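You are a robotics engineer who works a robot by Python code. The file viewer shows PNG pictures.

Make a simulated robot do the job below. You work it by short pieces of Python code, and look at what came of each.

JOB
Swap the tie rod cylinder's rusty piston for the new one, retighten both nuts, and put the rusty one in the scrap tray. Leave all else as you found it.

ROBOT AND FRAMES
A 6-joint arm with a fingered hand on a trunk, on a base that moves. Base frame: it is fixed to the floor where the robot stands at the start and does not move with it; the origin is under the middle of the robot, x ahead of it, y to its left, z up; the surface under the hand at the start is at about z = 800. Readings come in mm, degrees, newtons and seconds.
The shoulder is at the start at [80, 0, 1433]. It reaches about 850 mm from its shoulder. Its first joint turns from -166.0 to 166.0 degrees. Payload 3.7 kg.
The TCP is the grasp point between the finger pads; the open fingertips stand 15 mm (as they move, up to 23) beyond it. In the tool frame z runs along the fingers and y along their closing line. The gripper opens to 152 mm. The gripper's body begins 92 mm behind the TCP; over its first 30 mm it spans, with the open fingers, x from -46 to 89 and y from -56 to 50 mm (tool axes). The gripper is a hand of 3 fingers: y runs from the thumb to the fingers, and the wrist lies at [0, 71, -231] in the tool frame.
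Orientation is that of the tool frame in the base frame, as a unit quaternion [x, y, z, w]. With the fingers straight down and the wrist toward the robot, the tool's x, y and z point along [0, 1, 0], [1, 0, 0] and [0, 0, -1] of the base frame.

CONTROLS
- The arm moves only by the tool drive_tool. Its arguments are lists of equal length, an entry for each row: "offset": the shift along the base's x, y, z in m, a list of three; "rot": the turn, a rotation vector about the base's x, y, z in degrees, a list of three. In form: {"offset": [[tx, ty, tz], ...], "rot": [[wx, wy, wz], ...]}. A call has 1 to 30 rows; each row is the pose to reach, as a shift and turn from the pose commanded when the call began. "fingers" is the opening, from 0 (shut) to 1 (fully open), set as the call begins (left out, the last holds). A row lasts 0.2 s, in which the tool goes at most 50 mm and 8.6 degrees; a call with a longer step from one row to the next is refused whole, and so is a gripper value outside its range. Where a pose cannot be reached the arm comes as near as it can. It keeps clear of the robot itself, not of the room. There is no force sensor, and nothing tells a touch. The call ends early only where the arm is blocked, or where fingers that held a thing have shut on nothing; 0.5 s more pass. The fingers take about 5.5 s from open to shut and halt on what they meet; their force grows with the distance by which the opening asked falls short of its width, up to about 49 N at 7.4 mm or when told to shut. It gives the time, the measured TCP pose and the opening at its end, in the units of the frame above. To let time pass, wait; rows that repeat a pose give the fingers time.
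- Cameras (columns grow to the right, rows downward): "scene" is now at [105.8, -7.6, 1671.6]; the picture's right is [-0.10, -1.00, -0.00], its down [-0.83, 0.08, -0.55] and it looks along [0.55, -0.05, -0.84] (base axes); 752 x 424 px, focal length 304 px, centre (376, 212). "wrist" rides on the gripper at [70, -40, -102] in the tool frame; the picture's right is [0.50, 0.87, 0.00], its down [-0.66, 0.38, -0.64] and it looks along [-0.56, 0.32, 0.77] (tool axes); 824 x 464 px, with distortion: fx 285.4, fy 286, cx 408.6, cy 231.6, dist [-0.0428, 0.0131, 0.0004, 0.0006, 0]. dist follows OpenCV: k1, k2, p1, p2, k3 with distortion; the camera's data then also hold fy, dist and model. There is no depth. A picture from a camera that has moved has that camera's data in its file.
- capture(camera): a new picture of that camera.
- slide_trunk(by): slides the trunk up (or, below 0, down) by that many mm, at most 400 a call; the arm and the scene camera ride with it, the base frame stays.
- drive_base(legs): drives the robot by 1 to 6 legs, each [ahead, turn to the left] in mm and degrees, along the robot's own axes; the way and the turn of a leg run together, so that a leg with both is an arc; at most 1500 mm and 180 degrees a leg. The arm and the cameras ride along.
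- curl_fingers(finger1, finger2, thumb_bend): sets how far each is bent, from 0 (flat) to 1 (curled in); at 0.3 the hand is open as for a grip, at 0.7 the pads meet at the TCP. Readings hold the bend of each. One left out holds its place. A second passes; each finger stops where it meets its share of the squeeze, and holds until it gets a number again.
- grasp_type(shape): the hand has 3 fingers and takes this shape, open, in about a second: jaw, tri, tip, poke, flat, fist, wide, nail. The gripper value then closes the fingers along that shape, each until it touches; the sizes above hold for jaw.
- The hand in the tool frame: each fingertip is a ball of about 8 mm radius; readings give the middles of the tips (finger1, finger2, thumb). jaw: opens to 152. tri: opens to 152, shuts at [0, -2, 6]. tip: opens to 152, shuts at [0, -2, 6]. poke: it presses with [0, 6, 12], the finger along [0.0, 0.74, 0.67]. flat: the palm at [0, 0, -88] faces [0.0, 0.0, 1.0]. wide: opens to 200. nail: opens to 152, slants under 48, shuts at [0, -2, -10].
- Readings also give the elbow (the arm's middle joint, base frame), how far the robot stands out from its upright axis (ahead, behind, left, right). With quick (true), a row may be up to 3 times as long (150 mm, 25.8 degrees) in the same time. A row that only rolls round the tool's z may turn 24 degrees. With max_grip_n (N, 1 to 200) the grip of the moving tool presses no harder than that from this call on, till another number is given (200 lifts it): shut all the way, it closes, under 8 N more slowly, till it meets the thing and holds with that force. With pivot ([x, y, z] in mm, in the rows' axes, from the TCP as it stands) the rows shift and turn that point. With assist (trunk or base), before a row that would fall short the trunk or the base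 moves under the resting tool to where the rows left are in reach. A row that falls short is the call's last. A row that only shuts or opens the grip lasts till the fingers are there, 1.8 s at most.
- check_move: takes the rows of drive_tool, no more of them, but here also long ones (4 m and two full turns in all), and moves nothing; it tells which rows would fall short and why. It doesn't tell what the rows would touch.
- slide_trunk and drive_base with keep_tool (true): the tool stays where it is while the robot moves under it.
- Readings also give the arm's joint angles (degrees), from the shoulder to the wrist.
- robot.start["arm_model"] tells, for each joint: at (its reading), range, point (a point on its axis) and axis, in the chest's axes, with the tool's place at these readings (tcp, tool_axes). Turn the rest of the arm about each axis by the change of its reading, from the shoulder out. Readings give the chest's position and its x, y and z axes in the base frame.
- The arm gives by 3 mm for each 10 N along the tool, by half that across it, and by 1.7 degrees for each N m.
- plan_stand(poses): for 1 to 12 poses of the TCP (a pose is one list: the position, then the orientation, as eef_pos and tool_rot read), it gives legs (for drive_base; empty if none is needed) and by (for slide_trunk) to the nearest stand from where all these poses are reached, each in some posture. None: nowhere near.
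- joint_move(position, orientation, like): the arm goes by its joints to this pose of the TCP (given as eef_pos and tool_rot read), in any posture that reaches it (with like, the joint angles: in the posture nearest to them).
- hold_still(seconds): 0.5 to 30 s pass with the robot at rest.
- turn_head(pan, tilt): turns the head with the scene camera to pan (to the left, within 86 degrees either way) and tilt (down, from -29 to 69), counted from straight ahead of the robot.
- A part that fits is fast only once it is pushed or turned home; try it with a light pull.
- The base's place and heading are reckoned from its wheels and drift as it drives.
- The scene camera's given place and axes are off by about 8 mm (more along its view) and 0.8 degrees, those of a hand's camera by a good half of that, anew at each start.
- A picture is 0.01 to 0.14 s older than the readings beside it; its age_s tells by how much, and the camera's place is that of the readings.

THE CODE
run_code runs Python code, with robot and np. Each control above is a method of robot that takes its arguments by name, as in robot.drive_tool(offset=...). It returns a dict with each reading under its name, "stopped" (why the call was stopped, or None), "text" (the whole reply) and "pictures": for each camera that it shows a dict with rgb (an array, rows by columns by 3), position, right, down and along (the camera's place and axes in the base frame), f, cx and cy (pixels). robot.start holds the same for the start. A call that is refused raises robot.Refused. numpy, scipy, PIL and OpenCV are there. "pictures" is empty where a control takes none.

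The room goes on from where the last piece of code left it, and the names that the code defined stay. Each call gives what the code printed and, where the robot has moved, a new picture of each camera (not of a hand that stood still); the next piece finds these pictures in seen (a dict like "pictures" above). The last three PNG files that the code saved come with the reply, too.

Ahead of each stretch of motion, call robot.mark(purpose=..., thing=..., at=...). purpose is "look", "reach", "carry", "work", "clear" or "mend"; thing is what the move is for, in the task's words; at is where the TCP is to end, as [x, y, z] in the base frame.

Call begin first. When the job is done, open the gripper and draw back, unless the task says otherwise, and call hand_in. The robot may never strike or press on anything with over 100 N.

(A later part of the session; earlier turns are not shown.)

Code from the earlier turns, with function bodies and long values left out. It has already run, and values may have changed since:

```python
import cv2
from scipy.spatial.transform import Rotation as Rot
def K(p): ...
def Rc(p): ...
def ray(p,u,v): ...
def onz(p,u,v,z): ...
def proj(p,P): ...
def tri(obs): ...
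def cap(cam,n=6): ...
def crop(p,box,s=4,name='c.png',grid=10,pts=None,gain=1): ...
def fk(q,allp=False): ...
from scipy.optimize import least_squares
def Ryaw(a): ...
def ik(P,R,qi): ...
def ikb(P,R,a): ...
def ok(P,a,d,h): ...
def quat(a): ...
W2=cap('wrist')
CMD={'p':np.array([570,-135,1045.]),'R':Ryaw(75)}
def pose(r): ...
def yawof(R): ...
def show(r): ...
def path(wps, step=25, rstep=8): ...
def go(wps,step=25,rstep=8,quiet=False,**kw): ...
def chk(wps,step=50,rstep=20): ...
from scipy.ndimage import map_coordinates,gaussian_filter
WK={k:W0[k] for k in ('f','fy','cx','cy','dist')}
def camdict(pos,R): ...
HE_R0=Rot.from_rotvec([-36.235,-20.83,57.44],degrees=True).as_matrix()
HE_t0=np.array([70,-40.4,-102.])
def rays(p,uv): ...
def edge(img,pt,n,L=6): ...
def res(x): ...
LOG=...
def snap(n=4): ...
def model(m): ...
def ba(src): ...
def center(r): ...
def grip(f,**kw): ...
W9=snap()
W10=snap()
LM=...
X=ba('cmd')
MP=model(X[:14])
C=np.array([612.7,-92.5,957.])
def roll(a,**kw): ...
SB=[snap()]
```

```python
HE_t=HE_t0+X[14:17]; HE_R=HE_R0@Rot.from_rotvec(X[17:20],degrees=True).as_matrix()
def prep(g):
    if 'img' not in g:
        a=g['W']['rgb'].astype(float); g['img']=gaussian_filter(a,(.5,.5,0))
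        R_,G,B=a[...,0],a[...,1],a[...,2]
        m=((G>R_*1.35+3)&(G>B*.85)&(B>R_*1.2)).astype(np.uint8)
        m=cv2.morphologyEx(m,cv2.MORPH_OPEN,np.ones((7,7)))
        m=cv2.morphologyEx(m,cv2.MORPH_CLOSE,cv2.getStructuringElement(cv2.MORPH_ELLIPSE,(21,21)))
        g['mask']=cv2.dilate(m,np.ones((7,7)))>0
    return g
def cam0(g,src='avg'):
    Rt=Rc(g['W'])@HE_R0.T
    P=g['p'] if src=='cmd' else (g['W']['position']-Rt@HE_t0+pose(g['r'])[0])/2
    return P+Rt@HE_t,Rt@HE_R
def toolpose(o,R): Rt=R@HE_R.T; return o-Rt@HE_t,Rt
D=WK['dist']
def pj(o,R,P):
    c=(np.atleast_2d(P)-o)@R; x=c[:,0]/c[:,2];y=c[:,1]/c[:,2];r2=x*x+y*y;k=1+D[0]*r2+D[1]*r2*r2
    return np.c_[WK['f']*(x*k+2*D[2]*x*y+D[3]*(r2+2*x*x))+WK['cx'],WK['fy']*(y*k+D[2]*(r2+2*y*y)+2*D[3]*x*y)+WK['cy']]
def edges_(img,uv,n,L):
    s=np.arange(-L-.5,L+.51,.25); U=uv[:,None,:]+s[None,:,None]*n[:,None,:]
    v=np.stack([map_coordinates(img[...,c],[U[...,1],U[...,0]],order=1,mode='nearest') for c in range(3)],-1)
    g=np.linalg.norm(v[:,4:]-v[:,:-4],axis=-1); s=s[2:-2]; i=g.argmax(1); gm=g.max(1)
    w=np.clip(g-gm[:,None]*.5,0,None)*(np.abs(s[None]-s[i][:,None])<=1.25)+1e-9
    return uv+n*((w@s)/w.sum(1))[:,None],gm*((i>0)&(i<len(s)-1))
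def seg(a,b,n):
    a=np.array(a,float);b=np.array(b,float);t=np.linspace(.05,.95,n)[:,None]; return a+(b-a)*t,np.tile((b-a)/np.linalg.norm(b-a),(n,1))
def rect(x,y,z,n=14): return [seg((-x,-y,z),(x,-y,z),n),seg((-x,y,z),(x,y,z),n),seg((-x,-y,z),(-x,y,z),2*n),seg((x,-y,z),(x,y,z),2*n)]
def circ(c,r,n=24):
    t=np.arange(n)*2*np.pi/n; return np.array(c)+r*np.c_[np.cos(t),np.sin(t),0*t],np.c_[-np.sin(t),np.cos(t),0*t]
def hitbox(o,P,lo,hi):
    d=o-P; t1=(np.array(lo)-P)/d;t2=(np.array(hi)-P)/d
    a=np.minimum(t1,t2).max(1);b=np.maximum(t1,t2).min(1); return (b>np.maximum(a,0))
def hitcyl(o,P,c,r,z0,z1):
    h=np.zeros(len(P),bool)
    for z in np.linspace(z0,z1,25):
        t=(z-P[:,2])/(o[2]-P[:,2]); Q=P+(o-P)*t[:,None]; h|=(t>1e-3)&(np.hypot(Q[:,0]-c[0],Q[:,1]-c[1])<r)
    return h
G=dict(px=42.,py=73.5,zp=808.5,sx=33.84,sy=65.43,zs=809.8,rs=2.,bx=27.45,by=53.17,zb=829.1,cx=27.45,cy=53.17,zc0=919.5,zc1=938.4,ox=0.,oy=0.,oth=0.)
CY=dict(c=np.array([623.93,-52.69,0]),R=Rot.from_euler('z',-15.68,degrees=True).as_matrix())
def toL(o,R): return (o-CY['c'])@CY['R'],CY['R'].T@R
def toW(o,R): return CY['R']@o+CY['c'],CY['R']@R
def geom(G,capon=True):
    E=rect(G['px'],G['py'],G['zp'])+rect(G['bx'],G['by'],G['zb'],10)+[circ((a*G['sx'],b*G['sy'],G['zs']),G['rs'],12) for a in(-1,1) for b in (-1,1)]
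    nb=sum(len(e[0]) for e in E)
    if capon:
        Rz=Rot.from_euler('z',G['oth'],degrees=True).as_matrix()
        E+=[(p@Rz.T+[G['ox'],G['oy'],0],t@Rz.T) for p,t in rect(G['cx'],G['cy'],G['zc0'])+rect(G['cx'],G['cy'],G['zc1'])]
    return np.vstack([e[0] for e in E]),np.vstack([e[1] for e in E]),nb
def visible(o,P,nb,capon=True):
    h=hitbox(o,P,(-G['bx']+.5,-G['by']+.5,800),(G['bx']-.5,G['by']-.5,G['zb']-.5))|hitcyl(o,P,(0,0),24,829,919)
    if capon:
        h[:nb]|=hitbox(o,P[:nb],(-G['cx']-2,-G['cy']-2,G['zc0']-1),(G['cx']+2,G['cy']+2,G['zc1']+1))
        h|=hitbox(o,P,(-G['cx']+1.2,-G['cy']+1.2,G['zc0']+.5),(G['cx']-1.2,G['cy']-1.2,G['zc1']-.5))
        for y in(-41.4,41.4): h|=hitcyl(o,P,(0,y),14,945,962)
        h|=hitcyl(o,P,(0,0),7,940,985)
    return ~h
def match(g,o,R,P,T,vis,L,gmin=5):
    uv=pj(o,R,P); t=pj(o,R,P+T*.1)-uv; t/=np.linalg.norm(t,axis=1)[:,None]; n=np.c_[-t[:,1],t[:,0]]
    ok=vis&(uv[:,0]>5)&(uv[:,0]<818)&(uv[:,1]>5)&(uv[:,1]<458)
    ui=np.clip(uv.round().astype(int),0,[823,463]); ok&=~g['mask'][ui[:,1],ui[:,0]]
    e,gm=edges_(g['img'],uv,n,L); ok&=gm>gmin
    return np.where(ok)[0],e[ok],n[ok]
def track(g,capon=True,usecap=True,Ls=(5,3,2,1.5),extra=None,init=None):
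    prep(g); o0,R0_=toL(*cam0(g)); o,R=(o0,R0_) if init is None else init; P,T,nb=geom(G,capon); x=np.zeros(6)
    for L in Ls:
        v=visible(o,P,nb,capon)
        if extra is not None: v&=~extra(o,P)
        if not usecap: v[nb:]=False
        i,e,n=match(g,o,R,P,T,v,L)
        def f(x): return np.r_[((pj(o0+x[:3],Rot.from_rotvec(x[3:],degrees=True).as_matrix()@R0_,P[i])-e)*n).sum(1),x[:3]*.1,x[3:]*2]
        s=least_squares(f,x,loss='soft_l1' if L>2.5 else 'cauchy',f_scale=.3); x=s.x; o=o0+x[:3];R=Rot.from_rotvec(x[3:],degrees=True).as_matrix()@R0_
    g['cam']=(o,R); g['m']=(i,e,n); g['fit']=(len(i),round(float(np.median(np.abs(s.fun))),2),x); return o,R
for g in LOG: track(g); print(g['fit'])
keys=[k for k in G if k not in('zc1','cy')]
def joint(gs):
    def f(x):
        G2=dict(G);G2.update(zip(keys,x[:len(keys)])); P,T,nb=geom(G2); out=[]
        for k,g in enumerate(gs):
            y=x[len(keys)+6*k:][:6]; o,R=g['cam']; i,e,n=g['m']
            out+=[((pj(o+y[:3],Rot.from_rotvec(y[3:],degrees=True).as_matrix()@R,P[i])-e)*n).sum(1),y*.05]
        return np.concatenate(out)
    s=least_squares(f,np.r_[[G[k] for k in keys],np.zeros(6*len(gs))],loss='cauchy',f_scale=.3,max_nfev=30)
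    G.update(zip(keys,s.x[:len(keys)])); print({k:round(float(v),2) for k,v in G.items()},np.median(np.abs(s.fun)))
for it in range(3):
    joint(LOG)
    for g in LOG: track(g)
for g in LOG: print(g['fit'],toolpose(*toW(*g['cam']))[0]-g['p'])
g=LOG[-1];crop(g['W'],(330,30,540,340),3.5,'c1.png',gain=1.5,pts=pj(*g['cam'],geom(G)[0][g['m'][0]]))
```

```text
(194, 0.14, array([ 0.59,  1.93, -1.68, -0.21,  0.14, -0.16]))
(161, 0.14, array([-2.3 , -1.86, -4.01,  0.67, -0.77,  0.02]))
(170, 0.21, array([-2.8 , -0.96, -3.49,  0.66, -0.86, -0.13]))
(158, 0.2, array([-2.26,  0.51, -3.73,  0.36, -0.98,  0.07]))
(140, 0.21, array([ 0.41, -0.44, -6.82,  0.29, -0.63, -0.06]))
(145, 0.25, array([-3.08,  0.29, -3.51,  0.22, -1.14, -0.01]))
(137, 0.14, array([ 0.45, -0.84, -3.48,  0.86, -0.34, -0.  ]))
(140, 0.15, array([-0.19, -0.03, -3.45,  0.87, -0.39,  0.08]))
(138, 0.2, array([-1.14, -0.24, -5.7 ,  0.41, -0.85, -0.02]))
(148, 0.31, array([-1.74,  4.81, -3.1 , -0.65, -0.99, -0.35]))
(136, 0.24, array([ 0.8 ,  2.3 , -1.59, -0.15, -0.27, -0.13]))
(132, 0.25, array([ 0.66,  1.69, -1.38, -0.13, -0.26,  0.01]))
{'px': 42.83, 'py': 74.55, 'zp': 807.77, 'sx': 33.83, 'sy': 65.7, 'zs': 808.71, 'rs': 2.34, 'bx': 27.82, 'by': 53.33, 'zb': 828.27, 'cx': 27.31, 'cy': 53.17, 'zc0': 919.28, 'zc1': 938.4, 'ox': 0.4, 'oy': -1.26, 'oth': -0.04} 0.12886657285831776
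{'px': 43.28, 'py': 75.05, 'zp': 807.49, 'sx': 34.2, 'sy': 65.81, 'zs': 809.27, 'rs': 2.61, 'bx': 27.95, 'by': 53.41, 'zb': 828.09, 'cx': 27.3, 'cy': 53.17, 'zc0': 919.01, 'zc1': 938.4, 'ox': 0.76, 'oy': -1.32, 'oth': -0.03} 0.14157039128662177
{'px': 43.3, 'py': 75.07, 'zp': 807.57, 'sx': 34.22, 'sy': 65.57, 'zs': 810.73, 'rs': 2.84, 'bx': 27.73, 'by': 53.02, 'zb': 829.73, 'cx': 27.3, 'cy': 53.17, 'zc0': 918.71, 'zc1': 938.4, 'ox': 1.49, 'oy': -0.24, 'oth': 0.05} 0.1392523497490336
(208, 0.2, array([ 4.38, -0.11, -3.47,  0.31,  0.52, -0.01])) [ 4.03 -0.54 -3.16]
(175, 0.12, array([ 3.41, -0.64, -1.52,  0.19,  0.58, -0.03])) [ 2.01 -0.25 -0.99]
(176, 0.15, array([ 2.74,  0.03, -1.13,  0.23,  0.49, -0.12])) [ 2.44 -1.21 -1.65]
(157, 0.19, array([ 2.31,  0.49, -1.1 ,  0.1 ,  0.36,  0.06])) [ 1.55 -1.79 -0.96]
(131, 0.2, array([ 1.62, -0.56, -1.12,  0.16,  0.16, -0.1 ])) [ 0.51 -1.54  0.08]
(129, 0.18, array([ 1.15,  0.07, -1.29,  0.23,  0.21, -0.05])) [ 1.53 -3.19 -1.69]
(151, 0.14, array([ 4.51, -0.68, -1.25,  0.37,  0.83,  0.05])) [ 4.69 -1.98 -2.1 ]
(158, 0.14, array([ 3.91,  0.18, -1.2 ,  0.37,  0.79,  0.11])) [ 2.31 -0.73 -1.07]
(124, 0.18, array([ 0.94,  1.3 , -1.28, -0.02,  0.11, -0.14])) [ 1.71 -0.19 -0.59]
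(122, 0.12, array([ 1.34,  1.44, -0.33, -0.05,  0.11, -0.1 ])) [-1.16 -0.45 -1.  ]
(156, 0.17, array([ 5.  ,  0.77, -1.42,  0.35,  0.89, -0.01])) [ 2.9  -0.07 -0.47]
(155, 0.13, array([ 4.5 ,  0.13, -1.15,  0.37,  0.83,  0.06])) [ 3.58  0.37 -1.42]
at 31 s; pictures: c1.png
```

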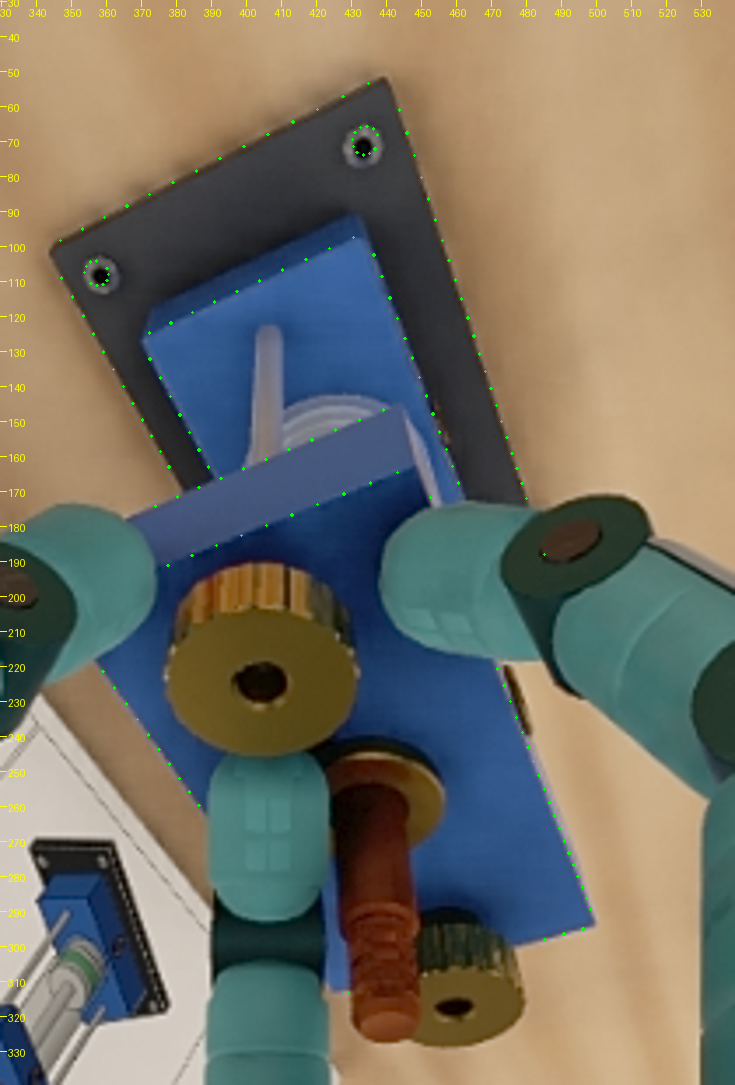

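```python
G=dict(px=42.,py=73.5,zp=808.,zt=801.,sx=33.84,sy=65.43,zs=809.8,bx=27.45,by=53.17,zb=829.1,cx=27.45,cy=53.17,zc0=919.5,zc1=938.4,ox=0.,oy=0.,oth=0.)
def geom(G,capon=True):
    E=rect(G['px'],G['py'],G['zp'],10)+rect(G['px'],G['py'],G['zt'],10)+rect(G['bx'],G['by'],G['zb'],10)
    nb=180
    if capon:
        Rz=Rot.from_euler('z',G['oth'],degrees=True).as_matrix()
        E+=[(p@Rz.T+[G['ox'],G['oy'],0],t@Rz.T) for p,t in rect(G['cx'],G['cy'],G['zc0'])+rect(G['cx'],G['cy'],G['zc1'])]
    return np.vstack([e[0] for e in E]),np.vstack([e[1] for e in E]),nb
def screws(G): return np.array([(a*G['sx'],b*G['sy'],G['zs']) for a in(-1,1) for b in (-1,1)])
def facing(o,x,y,n): return np.r_[[o[1]<-y]*n,[o[1]>y]*n,[o[0]<-x]*(2*n),[o[0]>x]*(2*n)]
def darkspot(g,uv,rad,L=3):
    gr=g['img'].mean(2); s=np.arange(-L,L+.01,.1); U,V=np.meshgrid(uv[0]+s,uv[1]+s); t=np.arange(16)*np.pi/8
    def ring(r): return np.sqrt(map_coordinates(gr,[V[...,None]+r*np.sin(t),U[...,None]+r*np.cos(t)],order=1,mode='nearest')).mean(-1)
    sc=ring(rad*1.45)-.6*ring(rad*.65)-.4*ring(rad*.3); sc=gaussian_filter(sc,3); k=np.unravel_index(sc.argmax(),sc.shape)
    return np.array([U[k],V[k]]),sc[k]
def Rv(v): return Rot.from_rotvec(v,degrees=True).as_matrix()
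def rs_(g,o,R,P,S):
    i,e,n=g['m']; j,c=g['s']
    return np.r_[((pj(o,R,P[i])-e)*n).sum(1),(2.5*(pj(o,R,S[j])-c)).ravel() if len(j) else []]
def track(g,capon=True,usecap=True,Ls=(5,3,2,1.5),extra=None):
    prep(g); o0,R0_=toL(*cam0(g)); o,R=o0,R0_; P,T,nb=geom(G,capon); S=screws(G); x=np.zeros(6)
    v=visible(o,S,4,capon); j=[];c=[]
    if extra is not None: v&=~extra(o,S)
    for k in np.where(v)[0]:
        uv=pj(o,R,S[k])[0]
        if 8<uv[0]<815 and 8<uv[1]<455 and not g['mask'][int(uv[1]),int(uv[0])]:
            u,sc=darkspot(g,uv,2.2*285/((S[k]-o)@R[:,2]))
            if sc>1.2: j.append(k);c.append(u)
    g['s']=(j,np.array(c))
    for L in Ls:
        v=visible(o,P,nb,capon); fc=facing(o,G['px'],G['py'],10); v[:60]&=~fc; v[60:120]&=fc
        if capon: v[180:264]&=facing(o,G['cx']+18,G['cy']+18,14); v[264:]&=facing(o,G['cx']+18,G['cy']+18,14)|~facing(o,G['cx'],G['cy'],14)
        if extra is not None: v&=~extra(o,P)
        if not usecap: v[nb:]=False
        g['m']=match(g,o,R,P,T,v,L)
        s=least_squares(lambda x:np.r_[rs_(g,o0+x[:3],Rv(x[3:])@R0_,P,S),np.tile(np.r_[x[:3]*.06,x[3:]*.8],36)],x,loss='soft_l1' if L>2.5 else 'cauchy',f_scale=.4); x=s.x; o=o0+x[:3];R=Rv(x[3:])@R0_
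    g['cam']=(o,R); g['fit']=(len(g['m'][0]),len(j),round(float(np.median(np.abs(s.fun[:-216]))),2),x); return o,R
keys=list(G)
def joint(gs):
    global HE_t,HE_R
    nk=len(keys)
    def f(x):
        G2=dict(zip(keys,x[:nk])); P,T,nb=geom(G2); S=screws(G2); h=x[nk:nk+9]; out=[h[2:3]*10,x[nk-3:nk]*1.]
        for k,g in enumerate(gs):
            y=x[nk+9+6*k:][:6]; Rt=Rc(g['W'])@HE_R0.T; o,R=cam0(g); o,R=toL(o+Rt@h[:3],R@Rv(h[3:6])); Q=Rv([0,0,-h[8]]); o=Q@(o-[h[6],h[7],0]);R=Q@R
            e=rs_(g,o+y[:3],Rv(y[3:])@R,P,S); e=e/(1+(e/.5)**2)**.35
            out+=[e/.8,y[:3]/.6,y[3:]/.12]
        return np.concatenate(out)
    s=least_squares(f,np.r_[[G[k] for k in keys],np.zeros(9+6*len(gs))],max_nfev=15)
    G.update(zip(keys,s.x[:nk])); h=s.x[nk:nk+9]; HE_t=HE_t+h[:3];HE_R=HE_R@Rv(h[3:6]); CY['c']=CY['c']+CY['R']@[h[6],h[7],0]; CY['R']=CY['R']@Rv([0,0,h[8]])
    print({k:round(float(v),2) for k,v in G.items()},h,s.cost)
for g in LOG: track(g)
for it in range(3):
    joint(LOG)
    for g in LOG: track(g)
for g in LOG: print(g['fit'],toolpose(*toW(*g['cam']))[0]-g['p'])
print(HE_t,CY['c'],Rot.from_matrix(CY['R']).as_rotvec(degrees=True))
g=LOG[-1];crop(g['W'],(330,30,540,340),3.5,'c1.png',gain=1.5,pts=pj(*g['cam'],np.vstack([geom(G)[0][g['m'][0]],screws(G)])))
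```

```text
{'px': 43.29, 'py': 75.13, 'zp': 807.84, 'zt': 799.6, 'sx': 33.98, 'sy': 65.55, 'zs': 810.66, 'bx': 27.89, 'by': 53.61, 'zb': 829.13, 'cx': 27.73, 'cy': 53.76, 'zc0': 918.61, 'zc1': 938.32, 'ox': 0.23, 'oy': 0.17, 'oth': 0.06} [ 0.38 -2.37 -0.   -0.08  0.16 -0.03 -0.22 -1.76  0.18] 61.72751817503338
{'px': 43.47, 'py': 75.33, 'zp': 808.18, 'zt': 800.16, 'sx': 33.81, 'sy': 65.62, 'zs': 810.65, 'bx': 27.77, 'by': 53.63, 'zb': 829.27, 'cx': 27.77, 'cy': 53.85, 'zc0': 918.55, 'zc1': 938.27, 'ox': 0.35, 'oy': -0.05, 'oth': 0.03} [ 0.17 -0.38 -0.   -0.08  0.07  0.12 -0.06  0.29 -0.06] 71.21143499793583
{'px': 43.47, 'py': 75.34, 'zp': 808.17, 'zt': 800.24, 'sx': 33.81, 'sy': 65.61, 'zs': 810.65, 'bx': 27.77, 'by': 53.64, 'zb': 829.29, 'cx': 27.77, 'cy': 53.84, 'zc0': 918.58, 'zc1': 938.29, 'ox': 0.33, 'oy': -0.09, 'oth': 0.03} [ 0.01 -0.03 -0.   -0.01 -0.    0.    0.01 -0.01 -0.  ] 68.53117765707734
(186, 3, 0.12, array([-0.29, -0.86, -0.81,  0.01, -0.04,  0.01])) [ 0.14 -0.75  0.  ]
(160, 3, 0.1, array([ 0.  , -0.77,  0.11,  0.01,  0.06,  0.05])) [-0.54  0.1   1.18]
(139, 3, 0.14, array([-0.17,  0.29,  0.26,  0.01,  0.03, -0.06])) [ 0.39 -0.67  0.25]
(142, 3, 0.15, array([ 0.28,  0.29,  0.04, -0.05,  0.05,  0.1 ])) [ 0.02 -1.77  0.61]
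(143, 2, 0.15, array([ 0.43, -0.68, -0.22,  0.01, -0.01, -0.04])) [-0.42 -1.6   1.24]
(136, 2, 0.16, array([-0.29,  0.02, -0.37,  0.04, -0.02,  0.02])) [ 0.48 -3.17 -0.41]
(104, 2, 0.09, array([ 0.18, -0.57, -0.03,  0.03,  0.01,  0.  ])) [ 1.83 -1.74 -0.73]
(101, 2, 0.1, array([-0.47,  0.26, -0.  ,  0.04, -0.02,  0.04])) [-0.58 -0.48  0.3 ]
(130, 2, 0.16, array([-0.15,  0.98, -0.21, -0.16, -0.03, -0.06])) [ 0.8  -0.41  0.71]
(134, 2, 0.16, array([ 0.28,  0.89,  0.74, -0.12, -0.  , -0.07])) [-2.14 -0.82  0.26]
(97, 2, 0.08, array([ 0.31,  0.69,  0.05, -0.01,  0.02, -0.03])) [-0.3   0.08  1.08]
(99, 2, 0.12, array([-0.02,  0.18,  0.24,  0.  ,  0.01,  0.02])) [0.53 0.56 0.  ]
[  74.19  -42.53 -102.14] [623.27 -54.04   0.  ] [  0.     0.   -15.57]
at 31 s; pictures: c1.png
```

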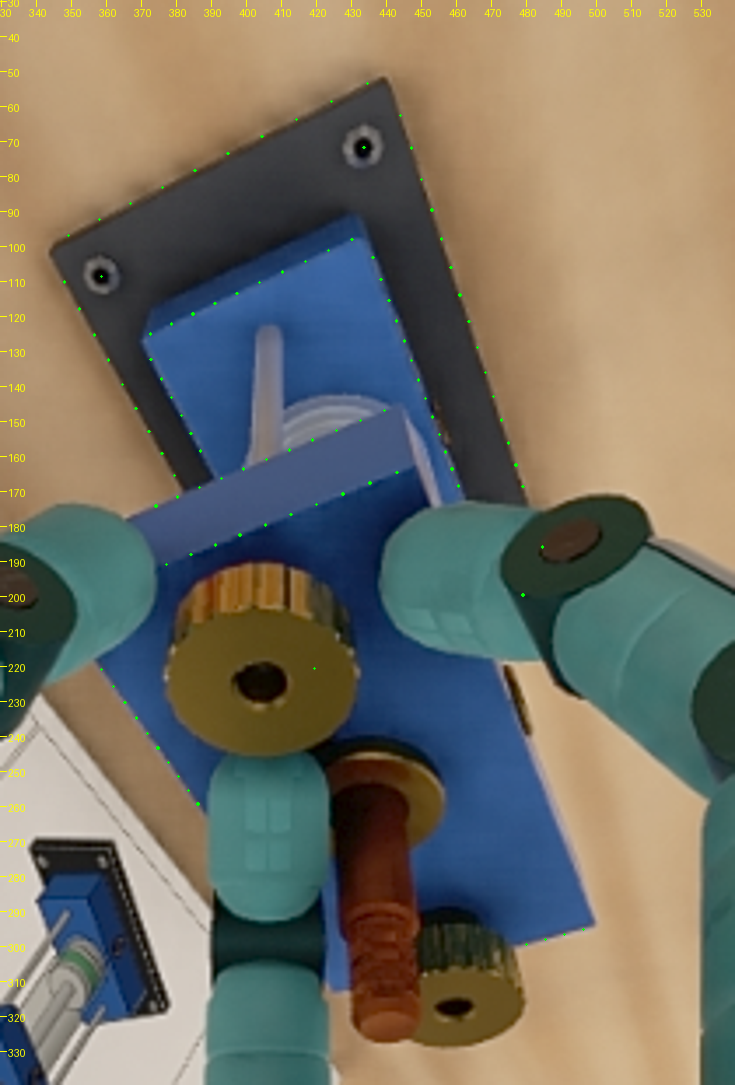

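```python
def fitcirc(g,o,R,c0,rad,Ls=(4,2.5,1.5,1.5),n=72,axisR=np.eye(3),usemask=True,arc=None):
    # returns centre (on a plane through c0 facing the camera) and radius scale
    c=np.array(c0,float); x=np.zeros(3); P0,T=circ((0,0,0),rad,n); P0=P0@axisR.T;T=T@axisR.T
    gg=g if usemask else dict(img=g['img'],mask=np.zeros_like(g['mask']))
    vis=np.ones(n,bool)
    if arc is not None:
        d=(c-o)@axisR; d=d[:2]/np.linalg.norm(d[:2]); vis=arc(((P0@axisR)[:,:2]@d)/rad)
    for L in Ls:
        F_=lambda x:c+R[:,0]*x[0]+R[:,1]*x[1]+P0*(1+x[2]/rad)
        i,e,nn=match(gg,o,R,F_(x),T,vis,L,3)
        s=least_squares(lambda x:np.r_[((pj(o,R,F_(x)[i])-e)*nn).sum(1),x*.05],x,loss='soft_l1',f_scale=.4);x=s.x
    return c+R[:,0]*x[0]+R[:,1]*x[1],rad+x[2],F_(x)[i]
def tri3(L):
    A=np.zeros((3,3));b=np.zeros(3)
    for o,c in L:
        r_=(c-o)/np.linalg.norm(c-o);M=np.eye(3)-np.outer(r_,r_);A+=M;b+=M@o
    X_=np.linalg.solve(A,b); return X_,[round(float(np.linalg.norm(np.cross(X_-o,(c-o)/np.linalg.norm(c-o)))),2) for o,c in L]
def onaxis(o,c,xy):
    d=c-o; t=((np.array(xy)-o[:2])@d[:2])/(d[:2]@d[:2]); return o+d*t
L=[]
for g in LOG:
    c,rad,pp=fitcirc(g,*g['cam'],(0.3,-41.9,956),12,usemask=False); L.append((g['cam'][0],c)); print(onaxis(g['cam'][0],c,(0.3,-41.9)),round(rad,2))
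print(tri3(L[:6]),tri3(L[:8]))
L=[]
for k in (0,6,7,9,10,11):
    g=LOG[k];c,rad,_=fitcirc(g,*g['cam'],(0.3,41.9,956),12); L.append((g['cam'][0],c)); print(onaxis(g['cam'][0],c,(0.3,41.9)),round(rad,2))
print(tri3(L))
crop(g['W'],(360,180,450,260),8,'c1.png',gain=1.5,pts=pj(*g['cam'],pp))
```

```text
[  0.48 -42.09 956.15] 12.64
[  0.42 -42.12 955.97] 12.74
[  0.3  -41.89 956.4 ] 12.69
[  0.33 -42.19 956.53] 12.7
[  0.28 -42.2  956.31] 12.7
[  0.29 -42.17 956.41] 12.59
[  0.44 -41.98 956.78] 12.6
[  0.43 -41.97 956.68] 12.63
[  0.32 -41.78 956.48] 12.74
[  0.3  -41.89 956.56] 12.65
[  0.31 -41.9  956.83] 12.75
[  0.43 -41.96 957.02] 12.77
(array([  0.3 , -42.15, 956.4 ]), [0.08, 0.1, 0.25, 0.1, 0.08, 0.02]) (array([  0.25, -42.13, 956.63]), [0.18, 0.18, 0.21, 0.06, 0.18, 0.11, 0.3, 0.23])
[  0.46  41.81 956.17] 12.74
[  0.53  41.84 956.34] 12.8
[  0.44  41.86 956.4 ] 12.65
[  0.13  42.11 956.68] 12.65
[  0.34  41.89 956.56] 12.72
[  0.54  41.84 956.28] 12.91
(array([  0.58,  42.3 , 956.07]), [0.3, 0.06, 0.04, 0.19, 0.22, 0.1])
at 31 s; pictures: c1.png
```

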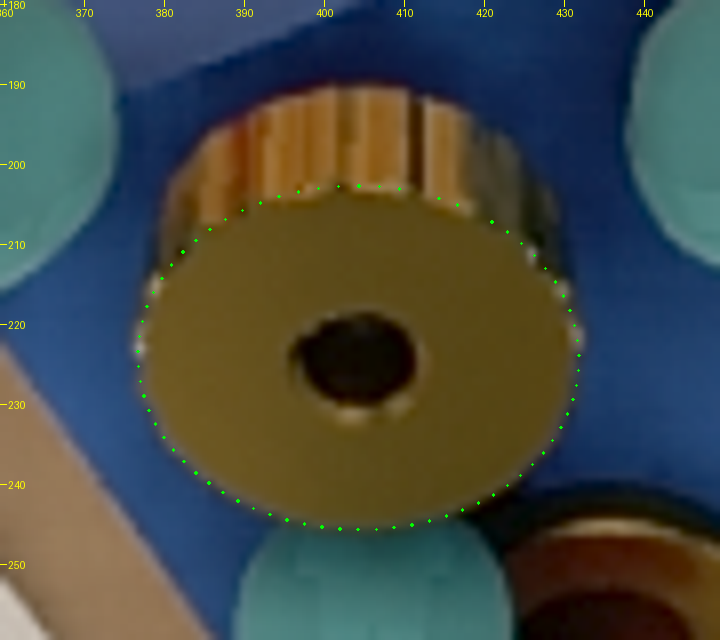

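```python
AXN={'B':(0.33,-42.1),'A':(0.33,41.95)}
def nutz(which,z0,g=None):
    g=LOG[-1] if g is None else g
    o,R=track(g); c,rad,_=fitcirc(g,o,R,(*AXN[which],z0),12.7,usemask=False,Ls=(5,3,1.5,1.5)); p=onaxis(o,c,AXN[which])
    return p[2],np.hypot(*(p[:2]-AXN[which])),rad
FAST={'ok':True}
def twist(P,a,**kw):
    if FAST['ok']:
        try: return go([(P,a)],rstep=23.9,quiet=True,**kw)
        except robot.Refused as e: print('refused',e); FAST['ok']=False
    return go([(P,a)],rstep=8.5,quiet=True,**kw)
ST={'B':dict(n=3,z=956.95,a=(38.5,110),C=np.array([612.5,-93.,957.]))}
def unscrew(which,N):
    s=ST[which]
    for k in range(N):
        P=s['C']+[0,0,s['z']-956.6]
        r=twist(P,s['a'][0])
        if r['stopped']: return
        r=go([(P,None)],fingers=0,max_grip_n=12,quiet=True); g0=r['finger_gap']
        r=twist(P+[0,0,1.3],s['a'][1]); snap(2); s['n']+=1
        z,lat,rad=nutz(which,s['z']+.2)
        print(s['n'],'t',r['clock'],'gap',g0,r['finger_gap'],center(r)[0],'yaw %.1f'%yawof(pose(r)[1]),'z %.2f lat %.2f rad %.2f'%(z,lat,rad),toolpose(*toW(*LOG[-1]['cam']))[0]-CMD['p'])
        if r['stopped'] or abs(z-s['z']-.2)>.5 or lat>.7: print('check'); return
        s['z']=.5*(z+s['z']+.2)
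        r=go([(CMD['p'],None)],fingers=.24,quiet=True)
robot.mark(purpose="work",thing="right nut",at=[612.5,-93,959])
unscrew('B',5)
```

```text
4 t 34.1 gap 21.1 21.1 [-0.55  0.4   6.27] yaw 110.1 z 957.23 lat 0.06 rad 12.69 [-0.45 -1.23 -1.53]
5 t 39.6 gap 21.5 20.4 [-0.7   0.17  6.  ] yaw 110.1 z 957.55 lat 0.17 rad 12.69 [ 0.25 -1.13 -1.  ]
6 t 44.9 gap 22.1 20.9 [-0.15 -0.99  5.73] yaw 109.9 z 957.81 lat 0.05 rad 12.62 [-0.65 -0.71 -1.42]
7 t 49.9 gap 22.2 23.2 [-0.39 -0.39  5.43] yaw 110.3 z 957.93 lat 0.02 rad 12.60 [-0.83 -0.39 -0.96]
8 t 54.4 gap 21.4 21.2 [-0.25  0.49  5.8 ] yaw 110.0 z 957.87 lat 0.17 rad 12.78 [-0.22 -1.05 -1.45]
at 56 s; pictures: scene, wrist
```

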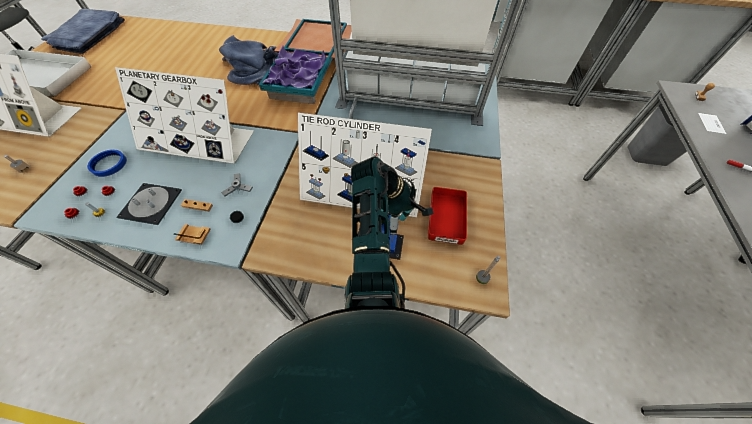

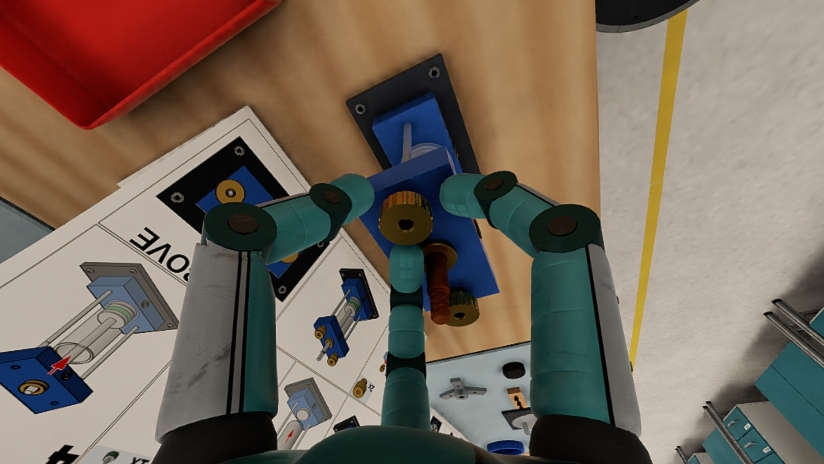

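```python
unscrew('B',6)
```

```text
9 t 59.1 gap 21.0 20.3 [-0.27  0.18  6.13] yaw 109.8 z 958.29 lat 0.05 rad 12.65 [-0.29 -1.1  -0.95]
10 t 64.1 gap 22.3 20.9 [-0.83 -0.9   6.27] yaw 110.1 z 958.53 lat 0.19 rad 12.64 [-0.78 -0.6  -0.71]
11 t 68.7 gap 22.7 22.3 [-2.    0.23  5.47] yaw 109.7 z 958.75 lat 0.11 rad 12.63 [-0.59 -0.84 -1.22]
12 t 73.6 gap 20.3 20.6 [-0.35  0.    5.9 ] yaw 110.0 z 958.86 lat 0.13 rad 12.64 [-0.34 -1.03 -1.03]
13 t 78.2 gap 21.5 21.4 [-0.06 -0.45  5.8 ] yaw 110.0 z 959.19 lat 0.14 rad 12.57 [-0.37 -0.45 -1.09]
14 t 83.2 gap 20.2 20.6 [-0.9   2.09  5.27] yaw 109.7 z 959.32 lat 0.03 rad 12.58 [-0.57 -1.8  -0.75]
at 84 s; pictures: scene, wrist
```

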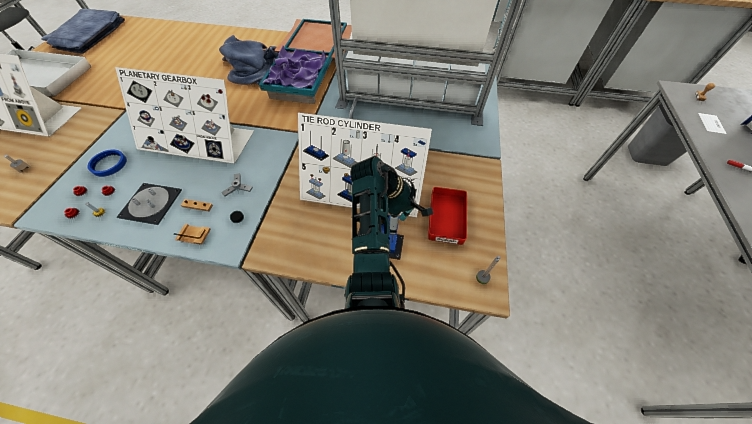

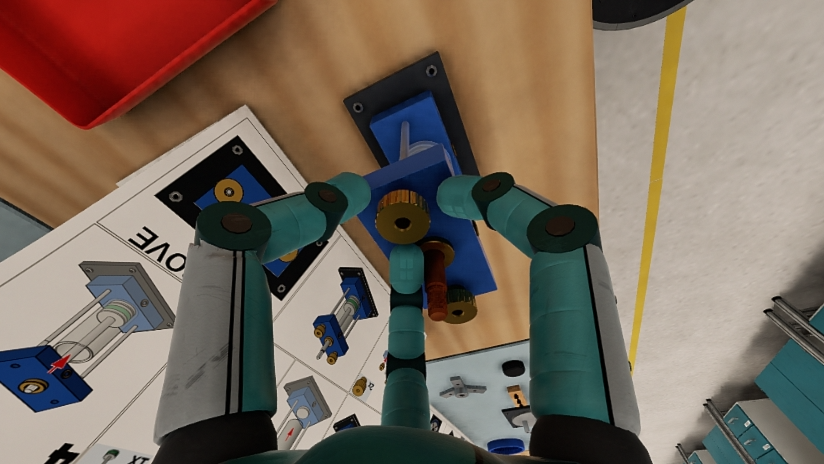

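```python
ST['B']['a']=(39,109);ST['B']['C']=np.array([612.8,-92.8,957.]);unscrew('B',7)
```

```text
15 t 88.3 gap 22.6 23.2 [-1.11 -0.46  5.93] yaw 109.1 z 959.33 lat 0.04 rad 12.67 [-1.29 -0.55 -1.29]
16 t 93.9 gap 22.0 21.9 [ 0.29 -1.41  6.37] yaw 108.9 z 959.78 lat 0.06 rad 12.56 [-0.28  0.24 -0.17]
17 t 99.7 gap 21.1 21.5 [-0.09 -0.39  6.13] yaw 109.2 z 959.89 lat 0.15 rad 12.62 [-0.97 -0.65 -0.9 ]
18 t 104.9 gap 22.2 20.9 [-0.82 -1.35  5.97] yaw 109.1 z 960.13 lat 0.10 rad 12.57 [-0.7  -0.87 -0.37]
19 t 109.7 gap 21.6 21.2 [-0.77 -1.29  5.7 ] yaw 109.0 z 960.42 lat 0.09 rad 12.53 [-0.29 -0.17 -0.91]
20 t 115.0 gap 21.4 20.9 [ 0.82 -0.34  5.8 ] yaw 108.9 z 960.46 lat 0.18 rad 12.61 [ 0.33 -0.5  -1.03]
21 t 121.2 gap 24.5 23.9 [-1.21 -1.35  5.9 ] yaw 109.0 z 960.80 lat 0.04 rad 12.55 [-1.1  -0.14 -0.31]
at 122 s; pictures: scene, wrist
```

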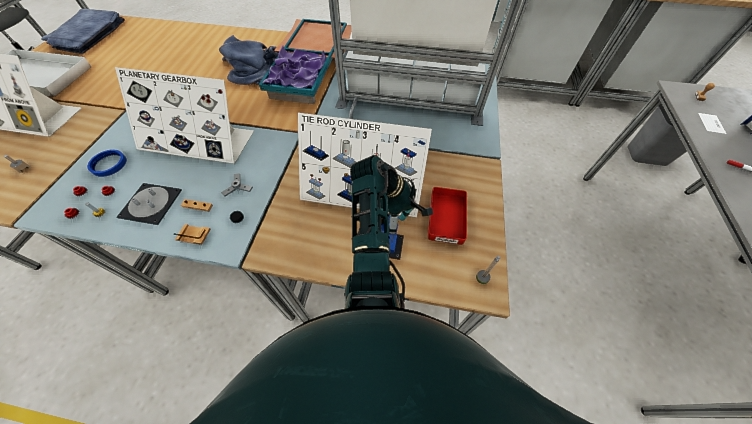

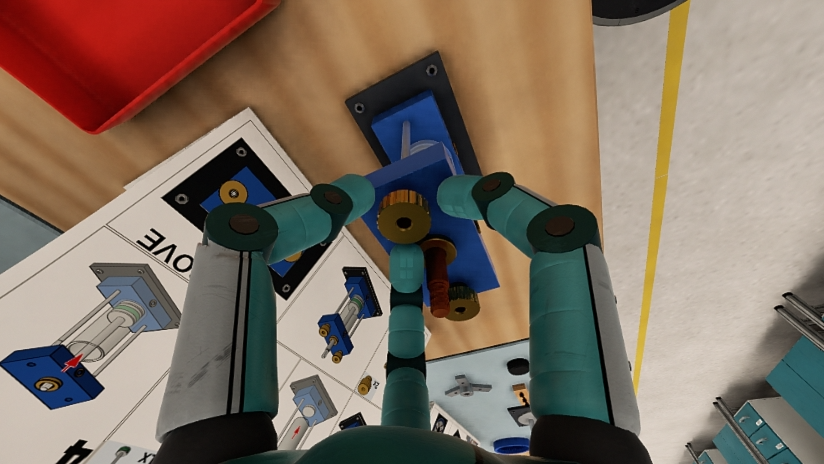

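```python
unscrew('B',7)
```

```text
22 t 126.2 gap 20.5 21.3 [-0.37  0.77  5.47] yaw 108.8 z 962.58 lat 0.12 rad 12.49 [ 0.1  -0.93  0.68]
check
at 126 s; pictures: scene, wrist
```

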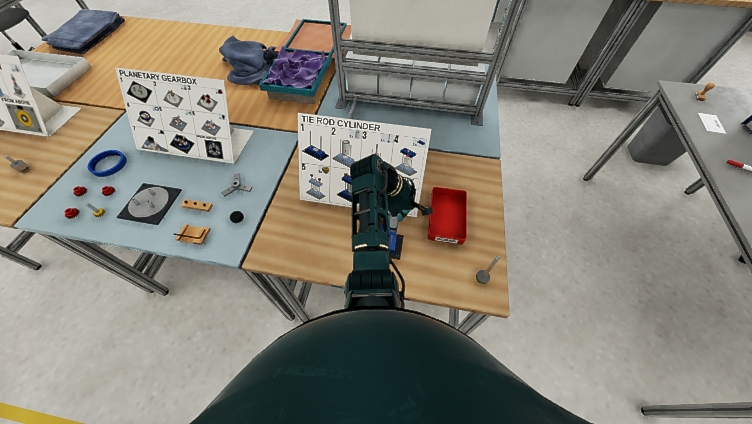

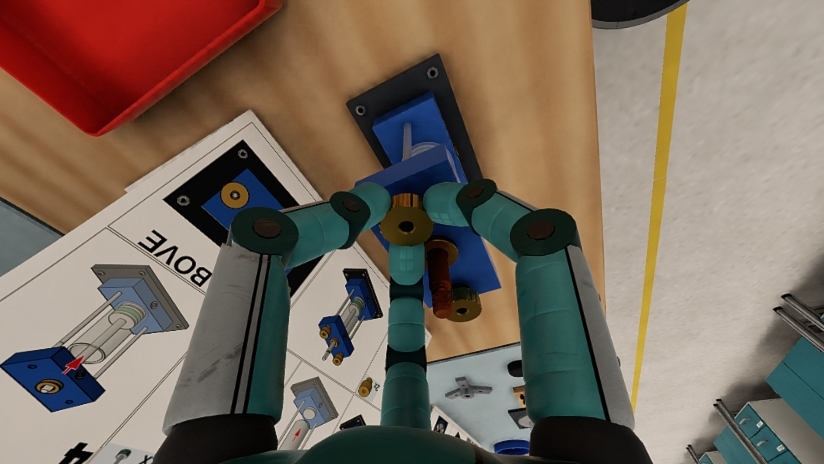

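```python
print(CMD['p']); GB_free=LOG[-1]
PB=np.array([585,172,818.])
robot.mark(purpose="carry",thing="right nut",at=PB.tolist())
p=CMD['p'].copy()
r=go([(p+[0,0,12],107,3),(p+[0,0,45],100,11)])
W=snap();track(LOG[-1]);print(LOG[-1]['fit'])
crop(W,(340,100,480,260),7,'c1.png',gain=1.5)
chk([([570,-40,1010],115),([570,120,980],140),([585,172,900],150),(PB,150)])
print([onz(W2,*uv,800) for uv in [(530,0),(738,200),(82,0),(117,250)]])
```

```text
[612.8  -92.8  962.45]
t 128.8 P [ 613.1  -94.4 1007.4] yaw 100.1 tilt [0. 0.] cmd [ 612.8   -92.8  1007.45] 100.0 gap 21.0 stop None
   tips [ 15.6   9.    5.1 -16.4   8.9   5.8   0.6 -17.    5.6] q [2.9, 31.1, 0.0, 78.2, -39.1, -96.5, -112.1] chest [55.0, 0.0, 1457.9]
(133, 3, 0.11, array([ 0.01,  0.23, -0.54,  0.06,  0.  , -0.07]))
every row is in reach
fingertips at the last pose, as now bent (base frame): [[569.0, 163.0, 813.0], [585.0, 190.0, 812.0], [600.0, 163.0, 812.0]]
[array([462.84, -42.98, 800.  ]), array([585.03, 381.52, 800.  ]), array([ 575.27, -462.63,  800.  ]), array([ 950.41, -562.59,  800.  ])]
at 129 s; pictures: scene, wrist, c1.png
```

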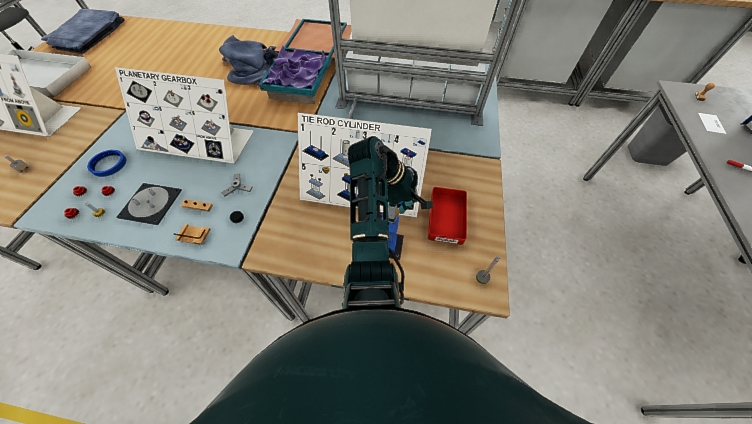

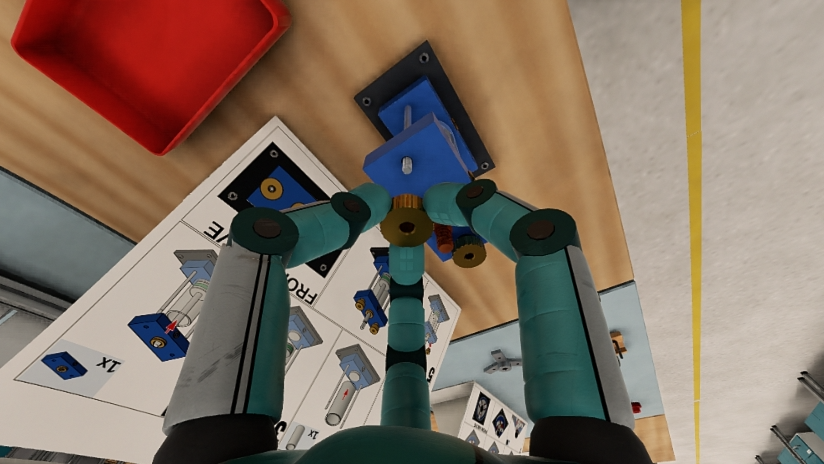

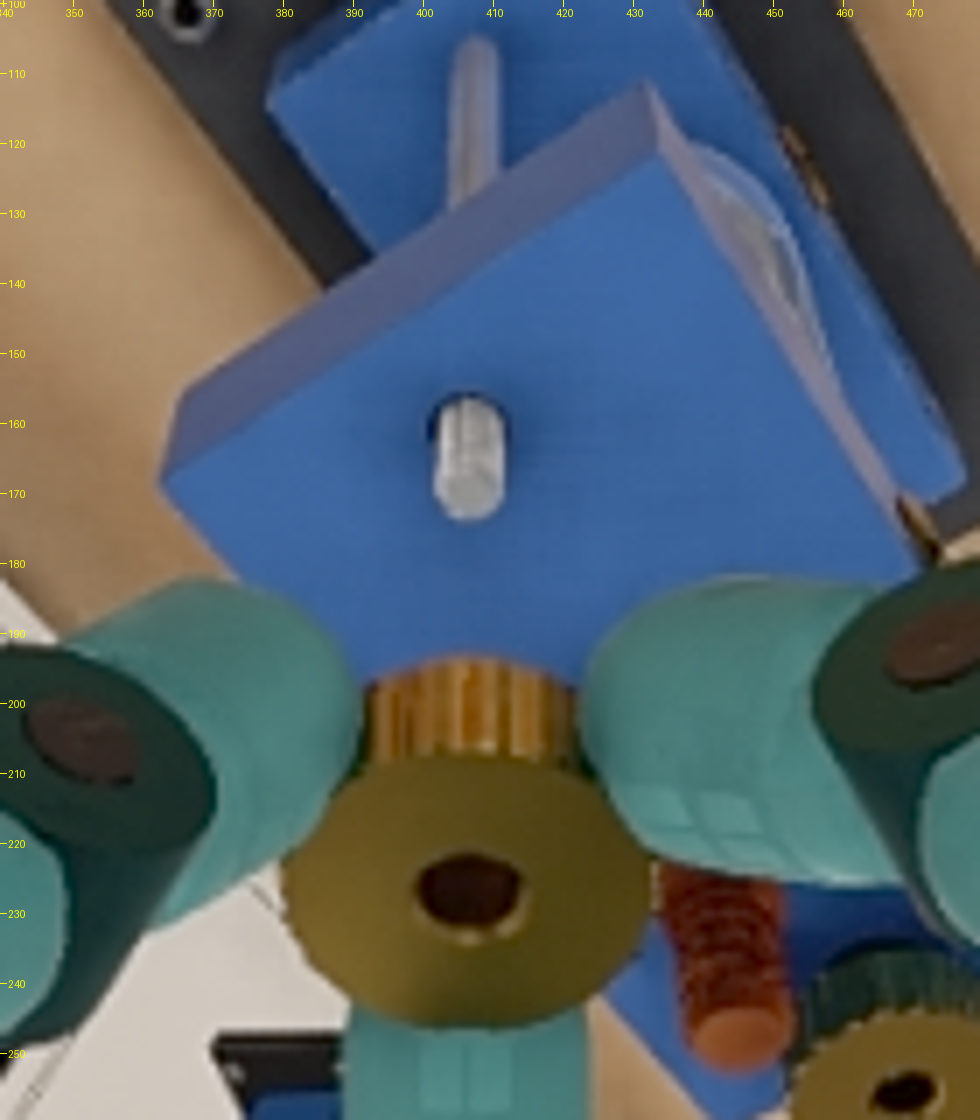

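```python
GB_air=LOG[-1]
r=go([([575,-40,1015],113),([570,60,1005],130),([575,135,960],143),([585,172,890],150),(PB+[0,0,12],150,20),(PB+[0,0,.5],150,4)],step=35)
W=snap()
try:
    track(LOG[-1]);print(LOG[-1]['fit'],toolpose(*toW(*LOG[-1]['cam']))[0])
except Exception as e: print(e)
print(toolpose(*cam0(LOG[-1]))[0])
crop(W,(340,150,480,280),7,'c1.png',gain=1.5)
```

```text
t 132.7 P [585.1 171.9 817.7] yaw 150.1 tilt [-0.2  -0.11] cmd [585.  172.  818.5] 150.0 gap 21.1 stop None
   tips [ 15.6   9.    5.1 -16.4   8.9   5.8   0.6 -17.    5.6] q [-28.1, 34.3, 0.0, 29.7, -45.2, -50.1, -96.3] chest [55.6, 0.3, 1457.5]
(1, 0, 1.25, array([ 0.,  0., -0.,  0.,  0., -0.])) [584.97 172.4  817.89]
[584.97 172.4  817.89]
at 133 s; pictures: scene, wrist, c1.png
```

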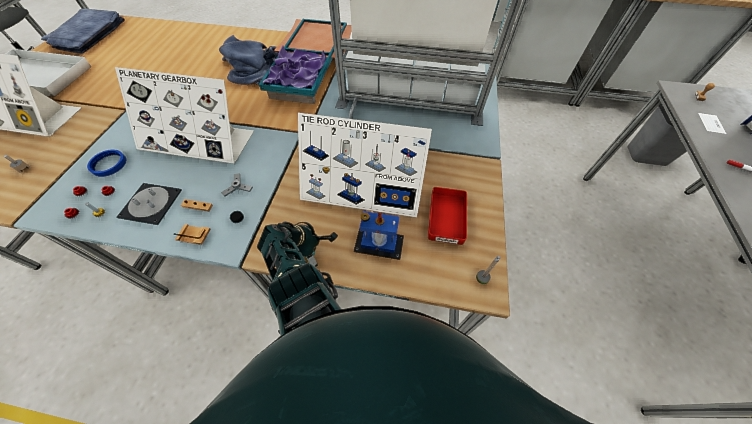

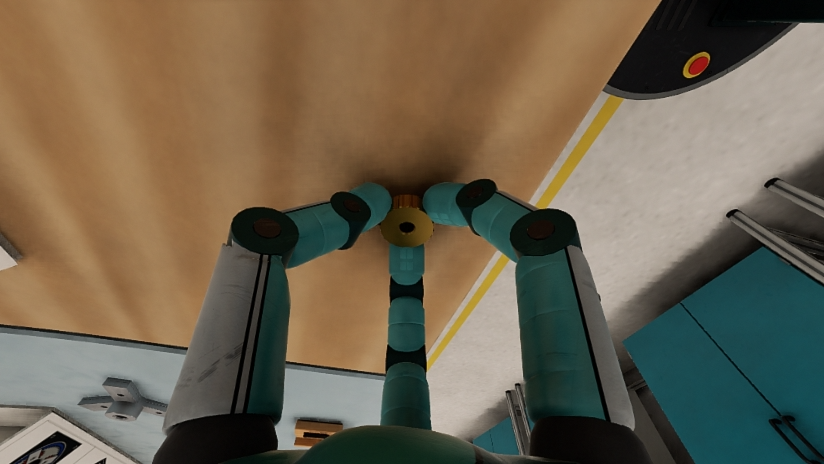

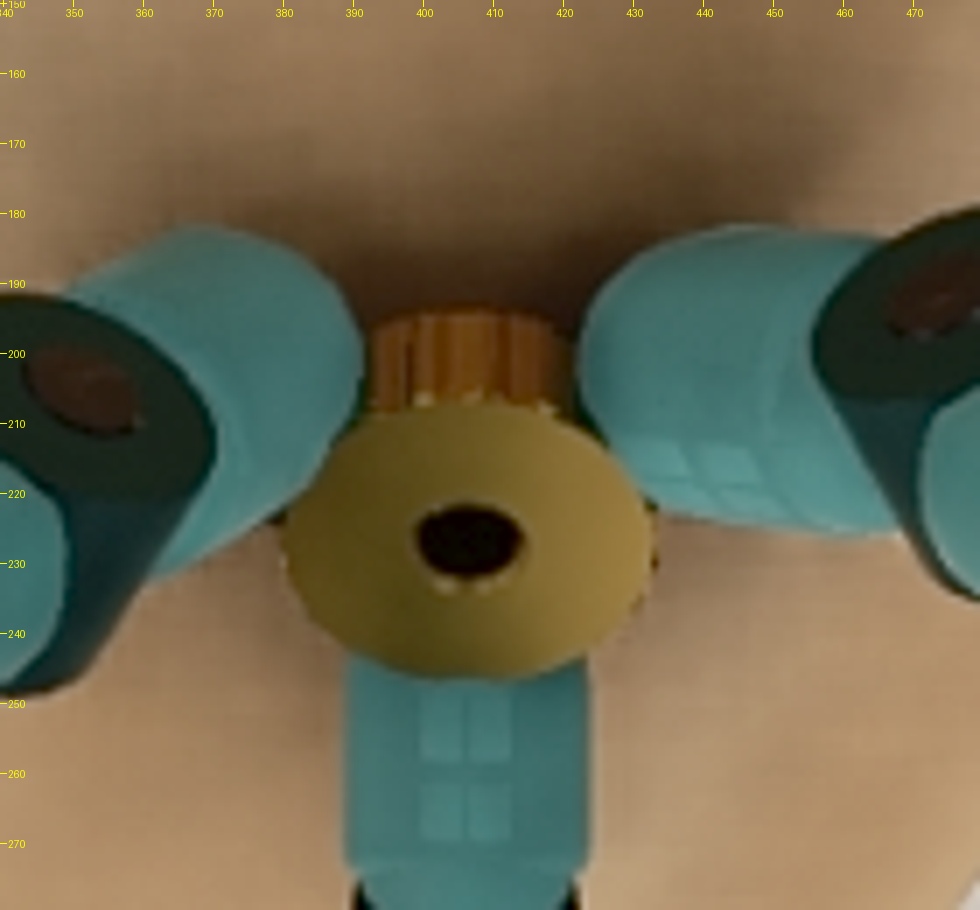

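```python
robot.mark(purpose="clear",thing="right nut",at=[585,172,860])
r=grip(.26);W=snap();GB_tab=prep(LOG[-1])
crop(W,(340,150,480,280),7,'c1.png',gain=1.5)
def fitdisc(g,o,R,c0,rad,Rax,Ls=(5,3,2,1.5,1.5),n=72,prior=.02):
    # full pose of a circle of known radius
    prep(g); P0,T0_=circ((0,0,0),rad,n); x=np.zeros(5); gg=dict(img=g['img'],mask=np.zeros_like(g['mask']))
    Rr=lambda x:Rax@Rv([x[3],x[4],0]); F_=lambda x:np.array(c0)+x[:3]+P0@Rr(x).T
    for L in Ls:
        i,e,nn=match(gg,o,R,F_(x),T0_@Rr(x).T,np.ones(n,bool),L,2)
        s=least_squares(lambda x:np.r_[((pj(o,R,F_(x)[i])-e)*nn).sum(1),x*prior],x,loss='soft_l1',f_scale=.4);x=s.x
    return np.array(c0)+x[:3],Rr(x)[:,2],F_(x)[i]
for g in (LOG[-6],LOG[-5],GB_free,GB_air,LOG[-2],LOG[-1]):
    c,ax,pp=fitdisc(g,HE_t,HE_R,(0,0,1),12.65,np.eye(3));print(c,np.degrees(ax[:2]))
```

```text
grip 0.26 t 133.9 gap 39.1 ctr [-0.36 -0.4   6.07] 27.8 P [584.2, 172.6, 818.1] chest [55.3, 0.1, 1457.5]
[ 1.39 -1.37  0.16] [ 0.93 -0.04]
[-0.32 -1.68  1.49] [ 0.92 -0.4 ]
[ 0.75 -0.97  0.55] [3.12 0.8 ]
[-0.63  0.1   1.97] [2.13 0.32]
[-1.    0.22  2.55] [1.18 1.14]
[-0.92  0.15  2.49] [-0.29  1.81]
at 134 s; pictures: scene, wrist, c1.png
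```

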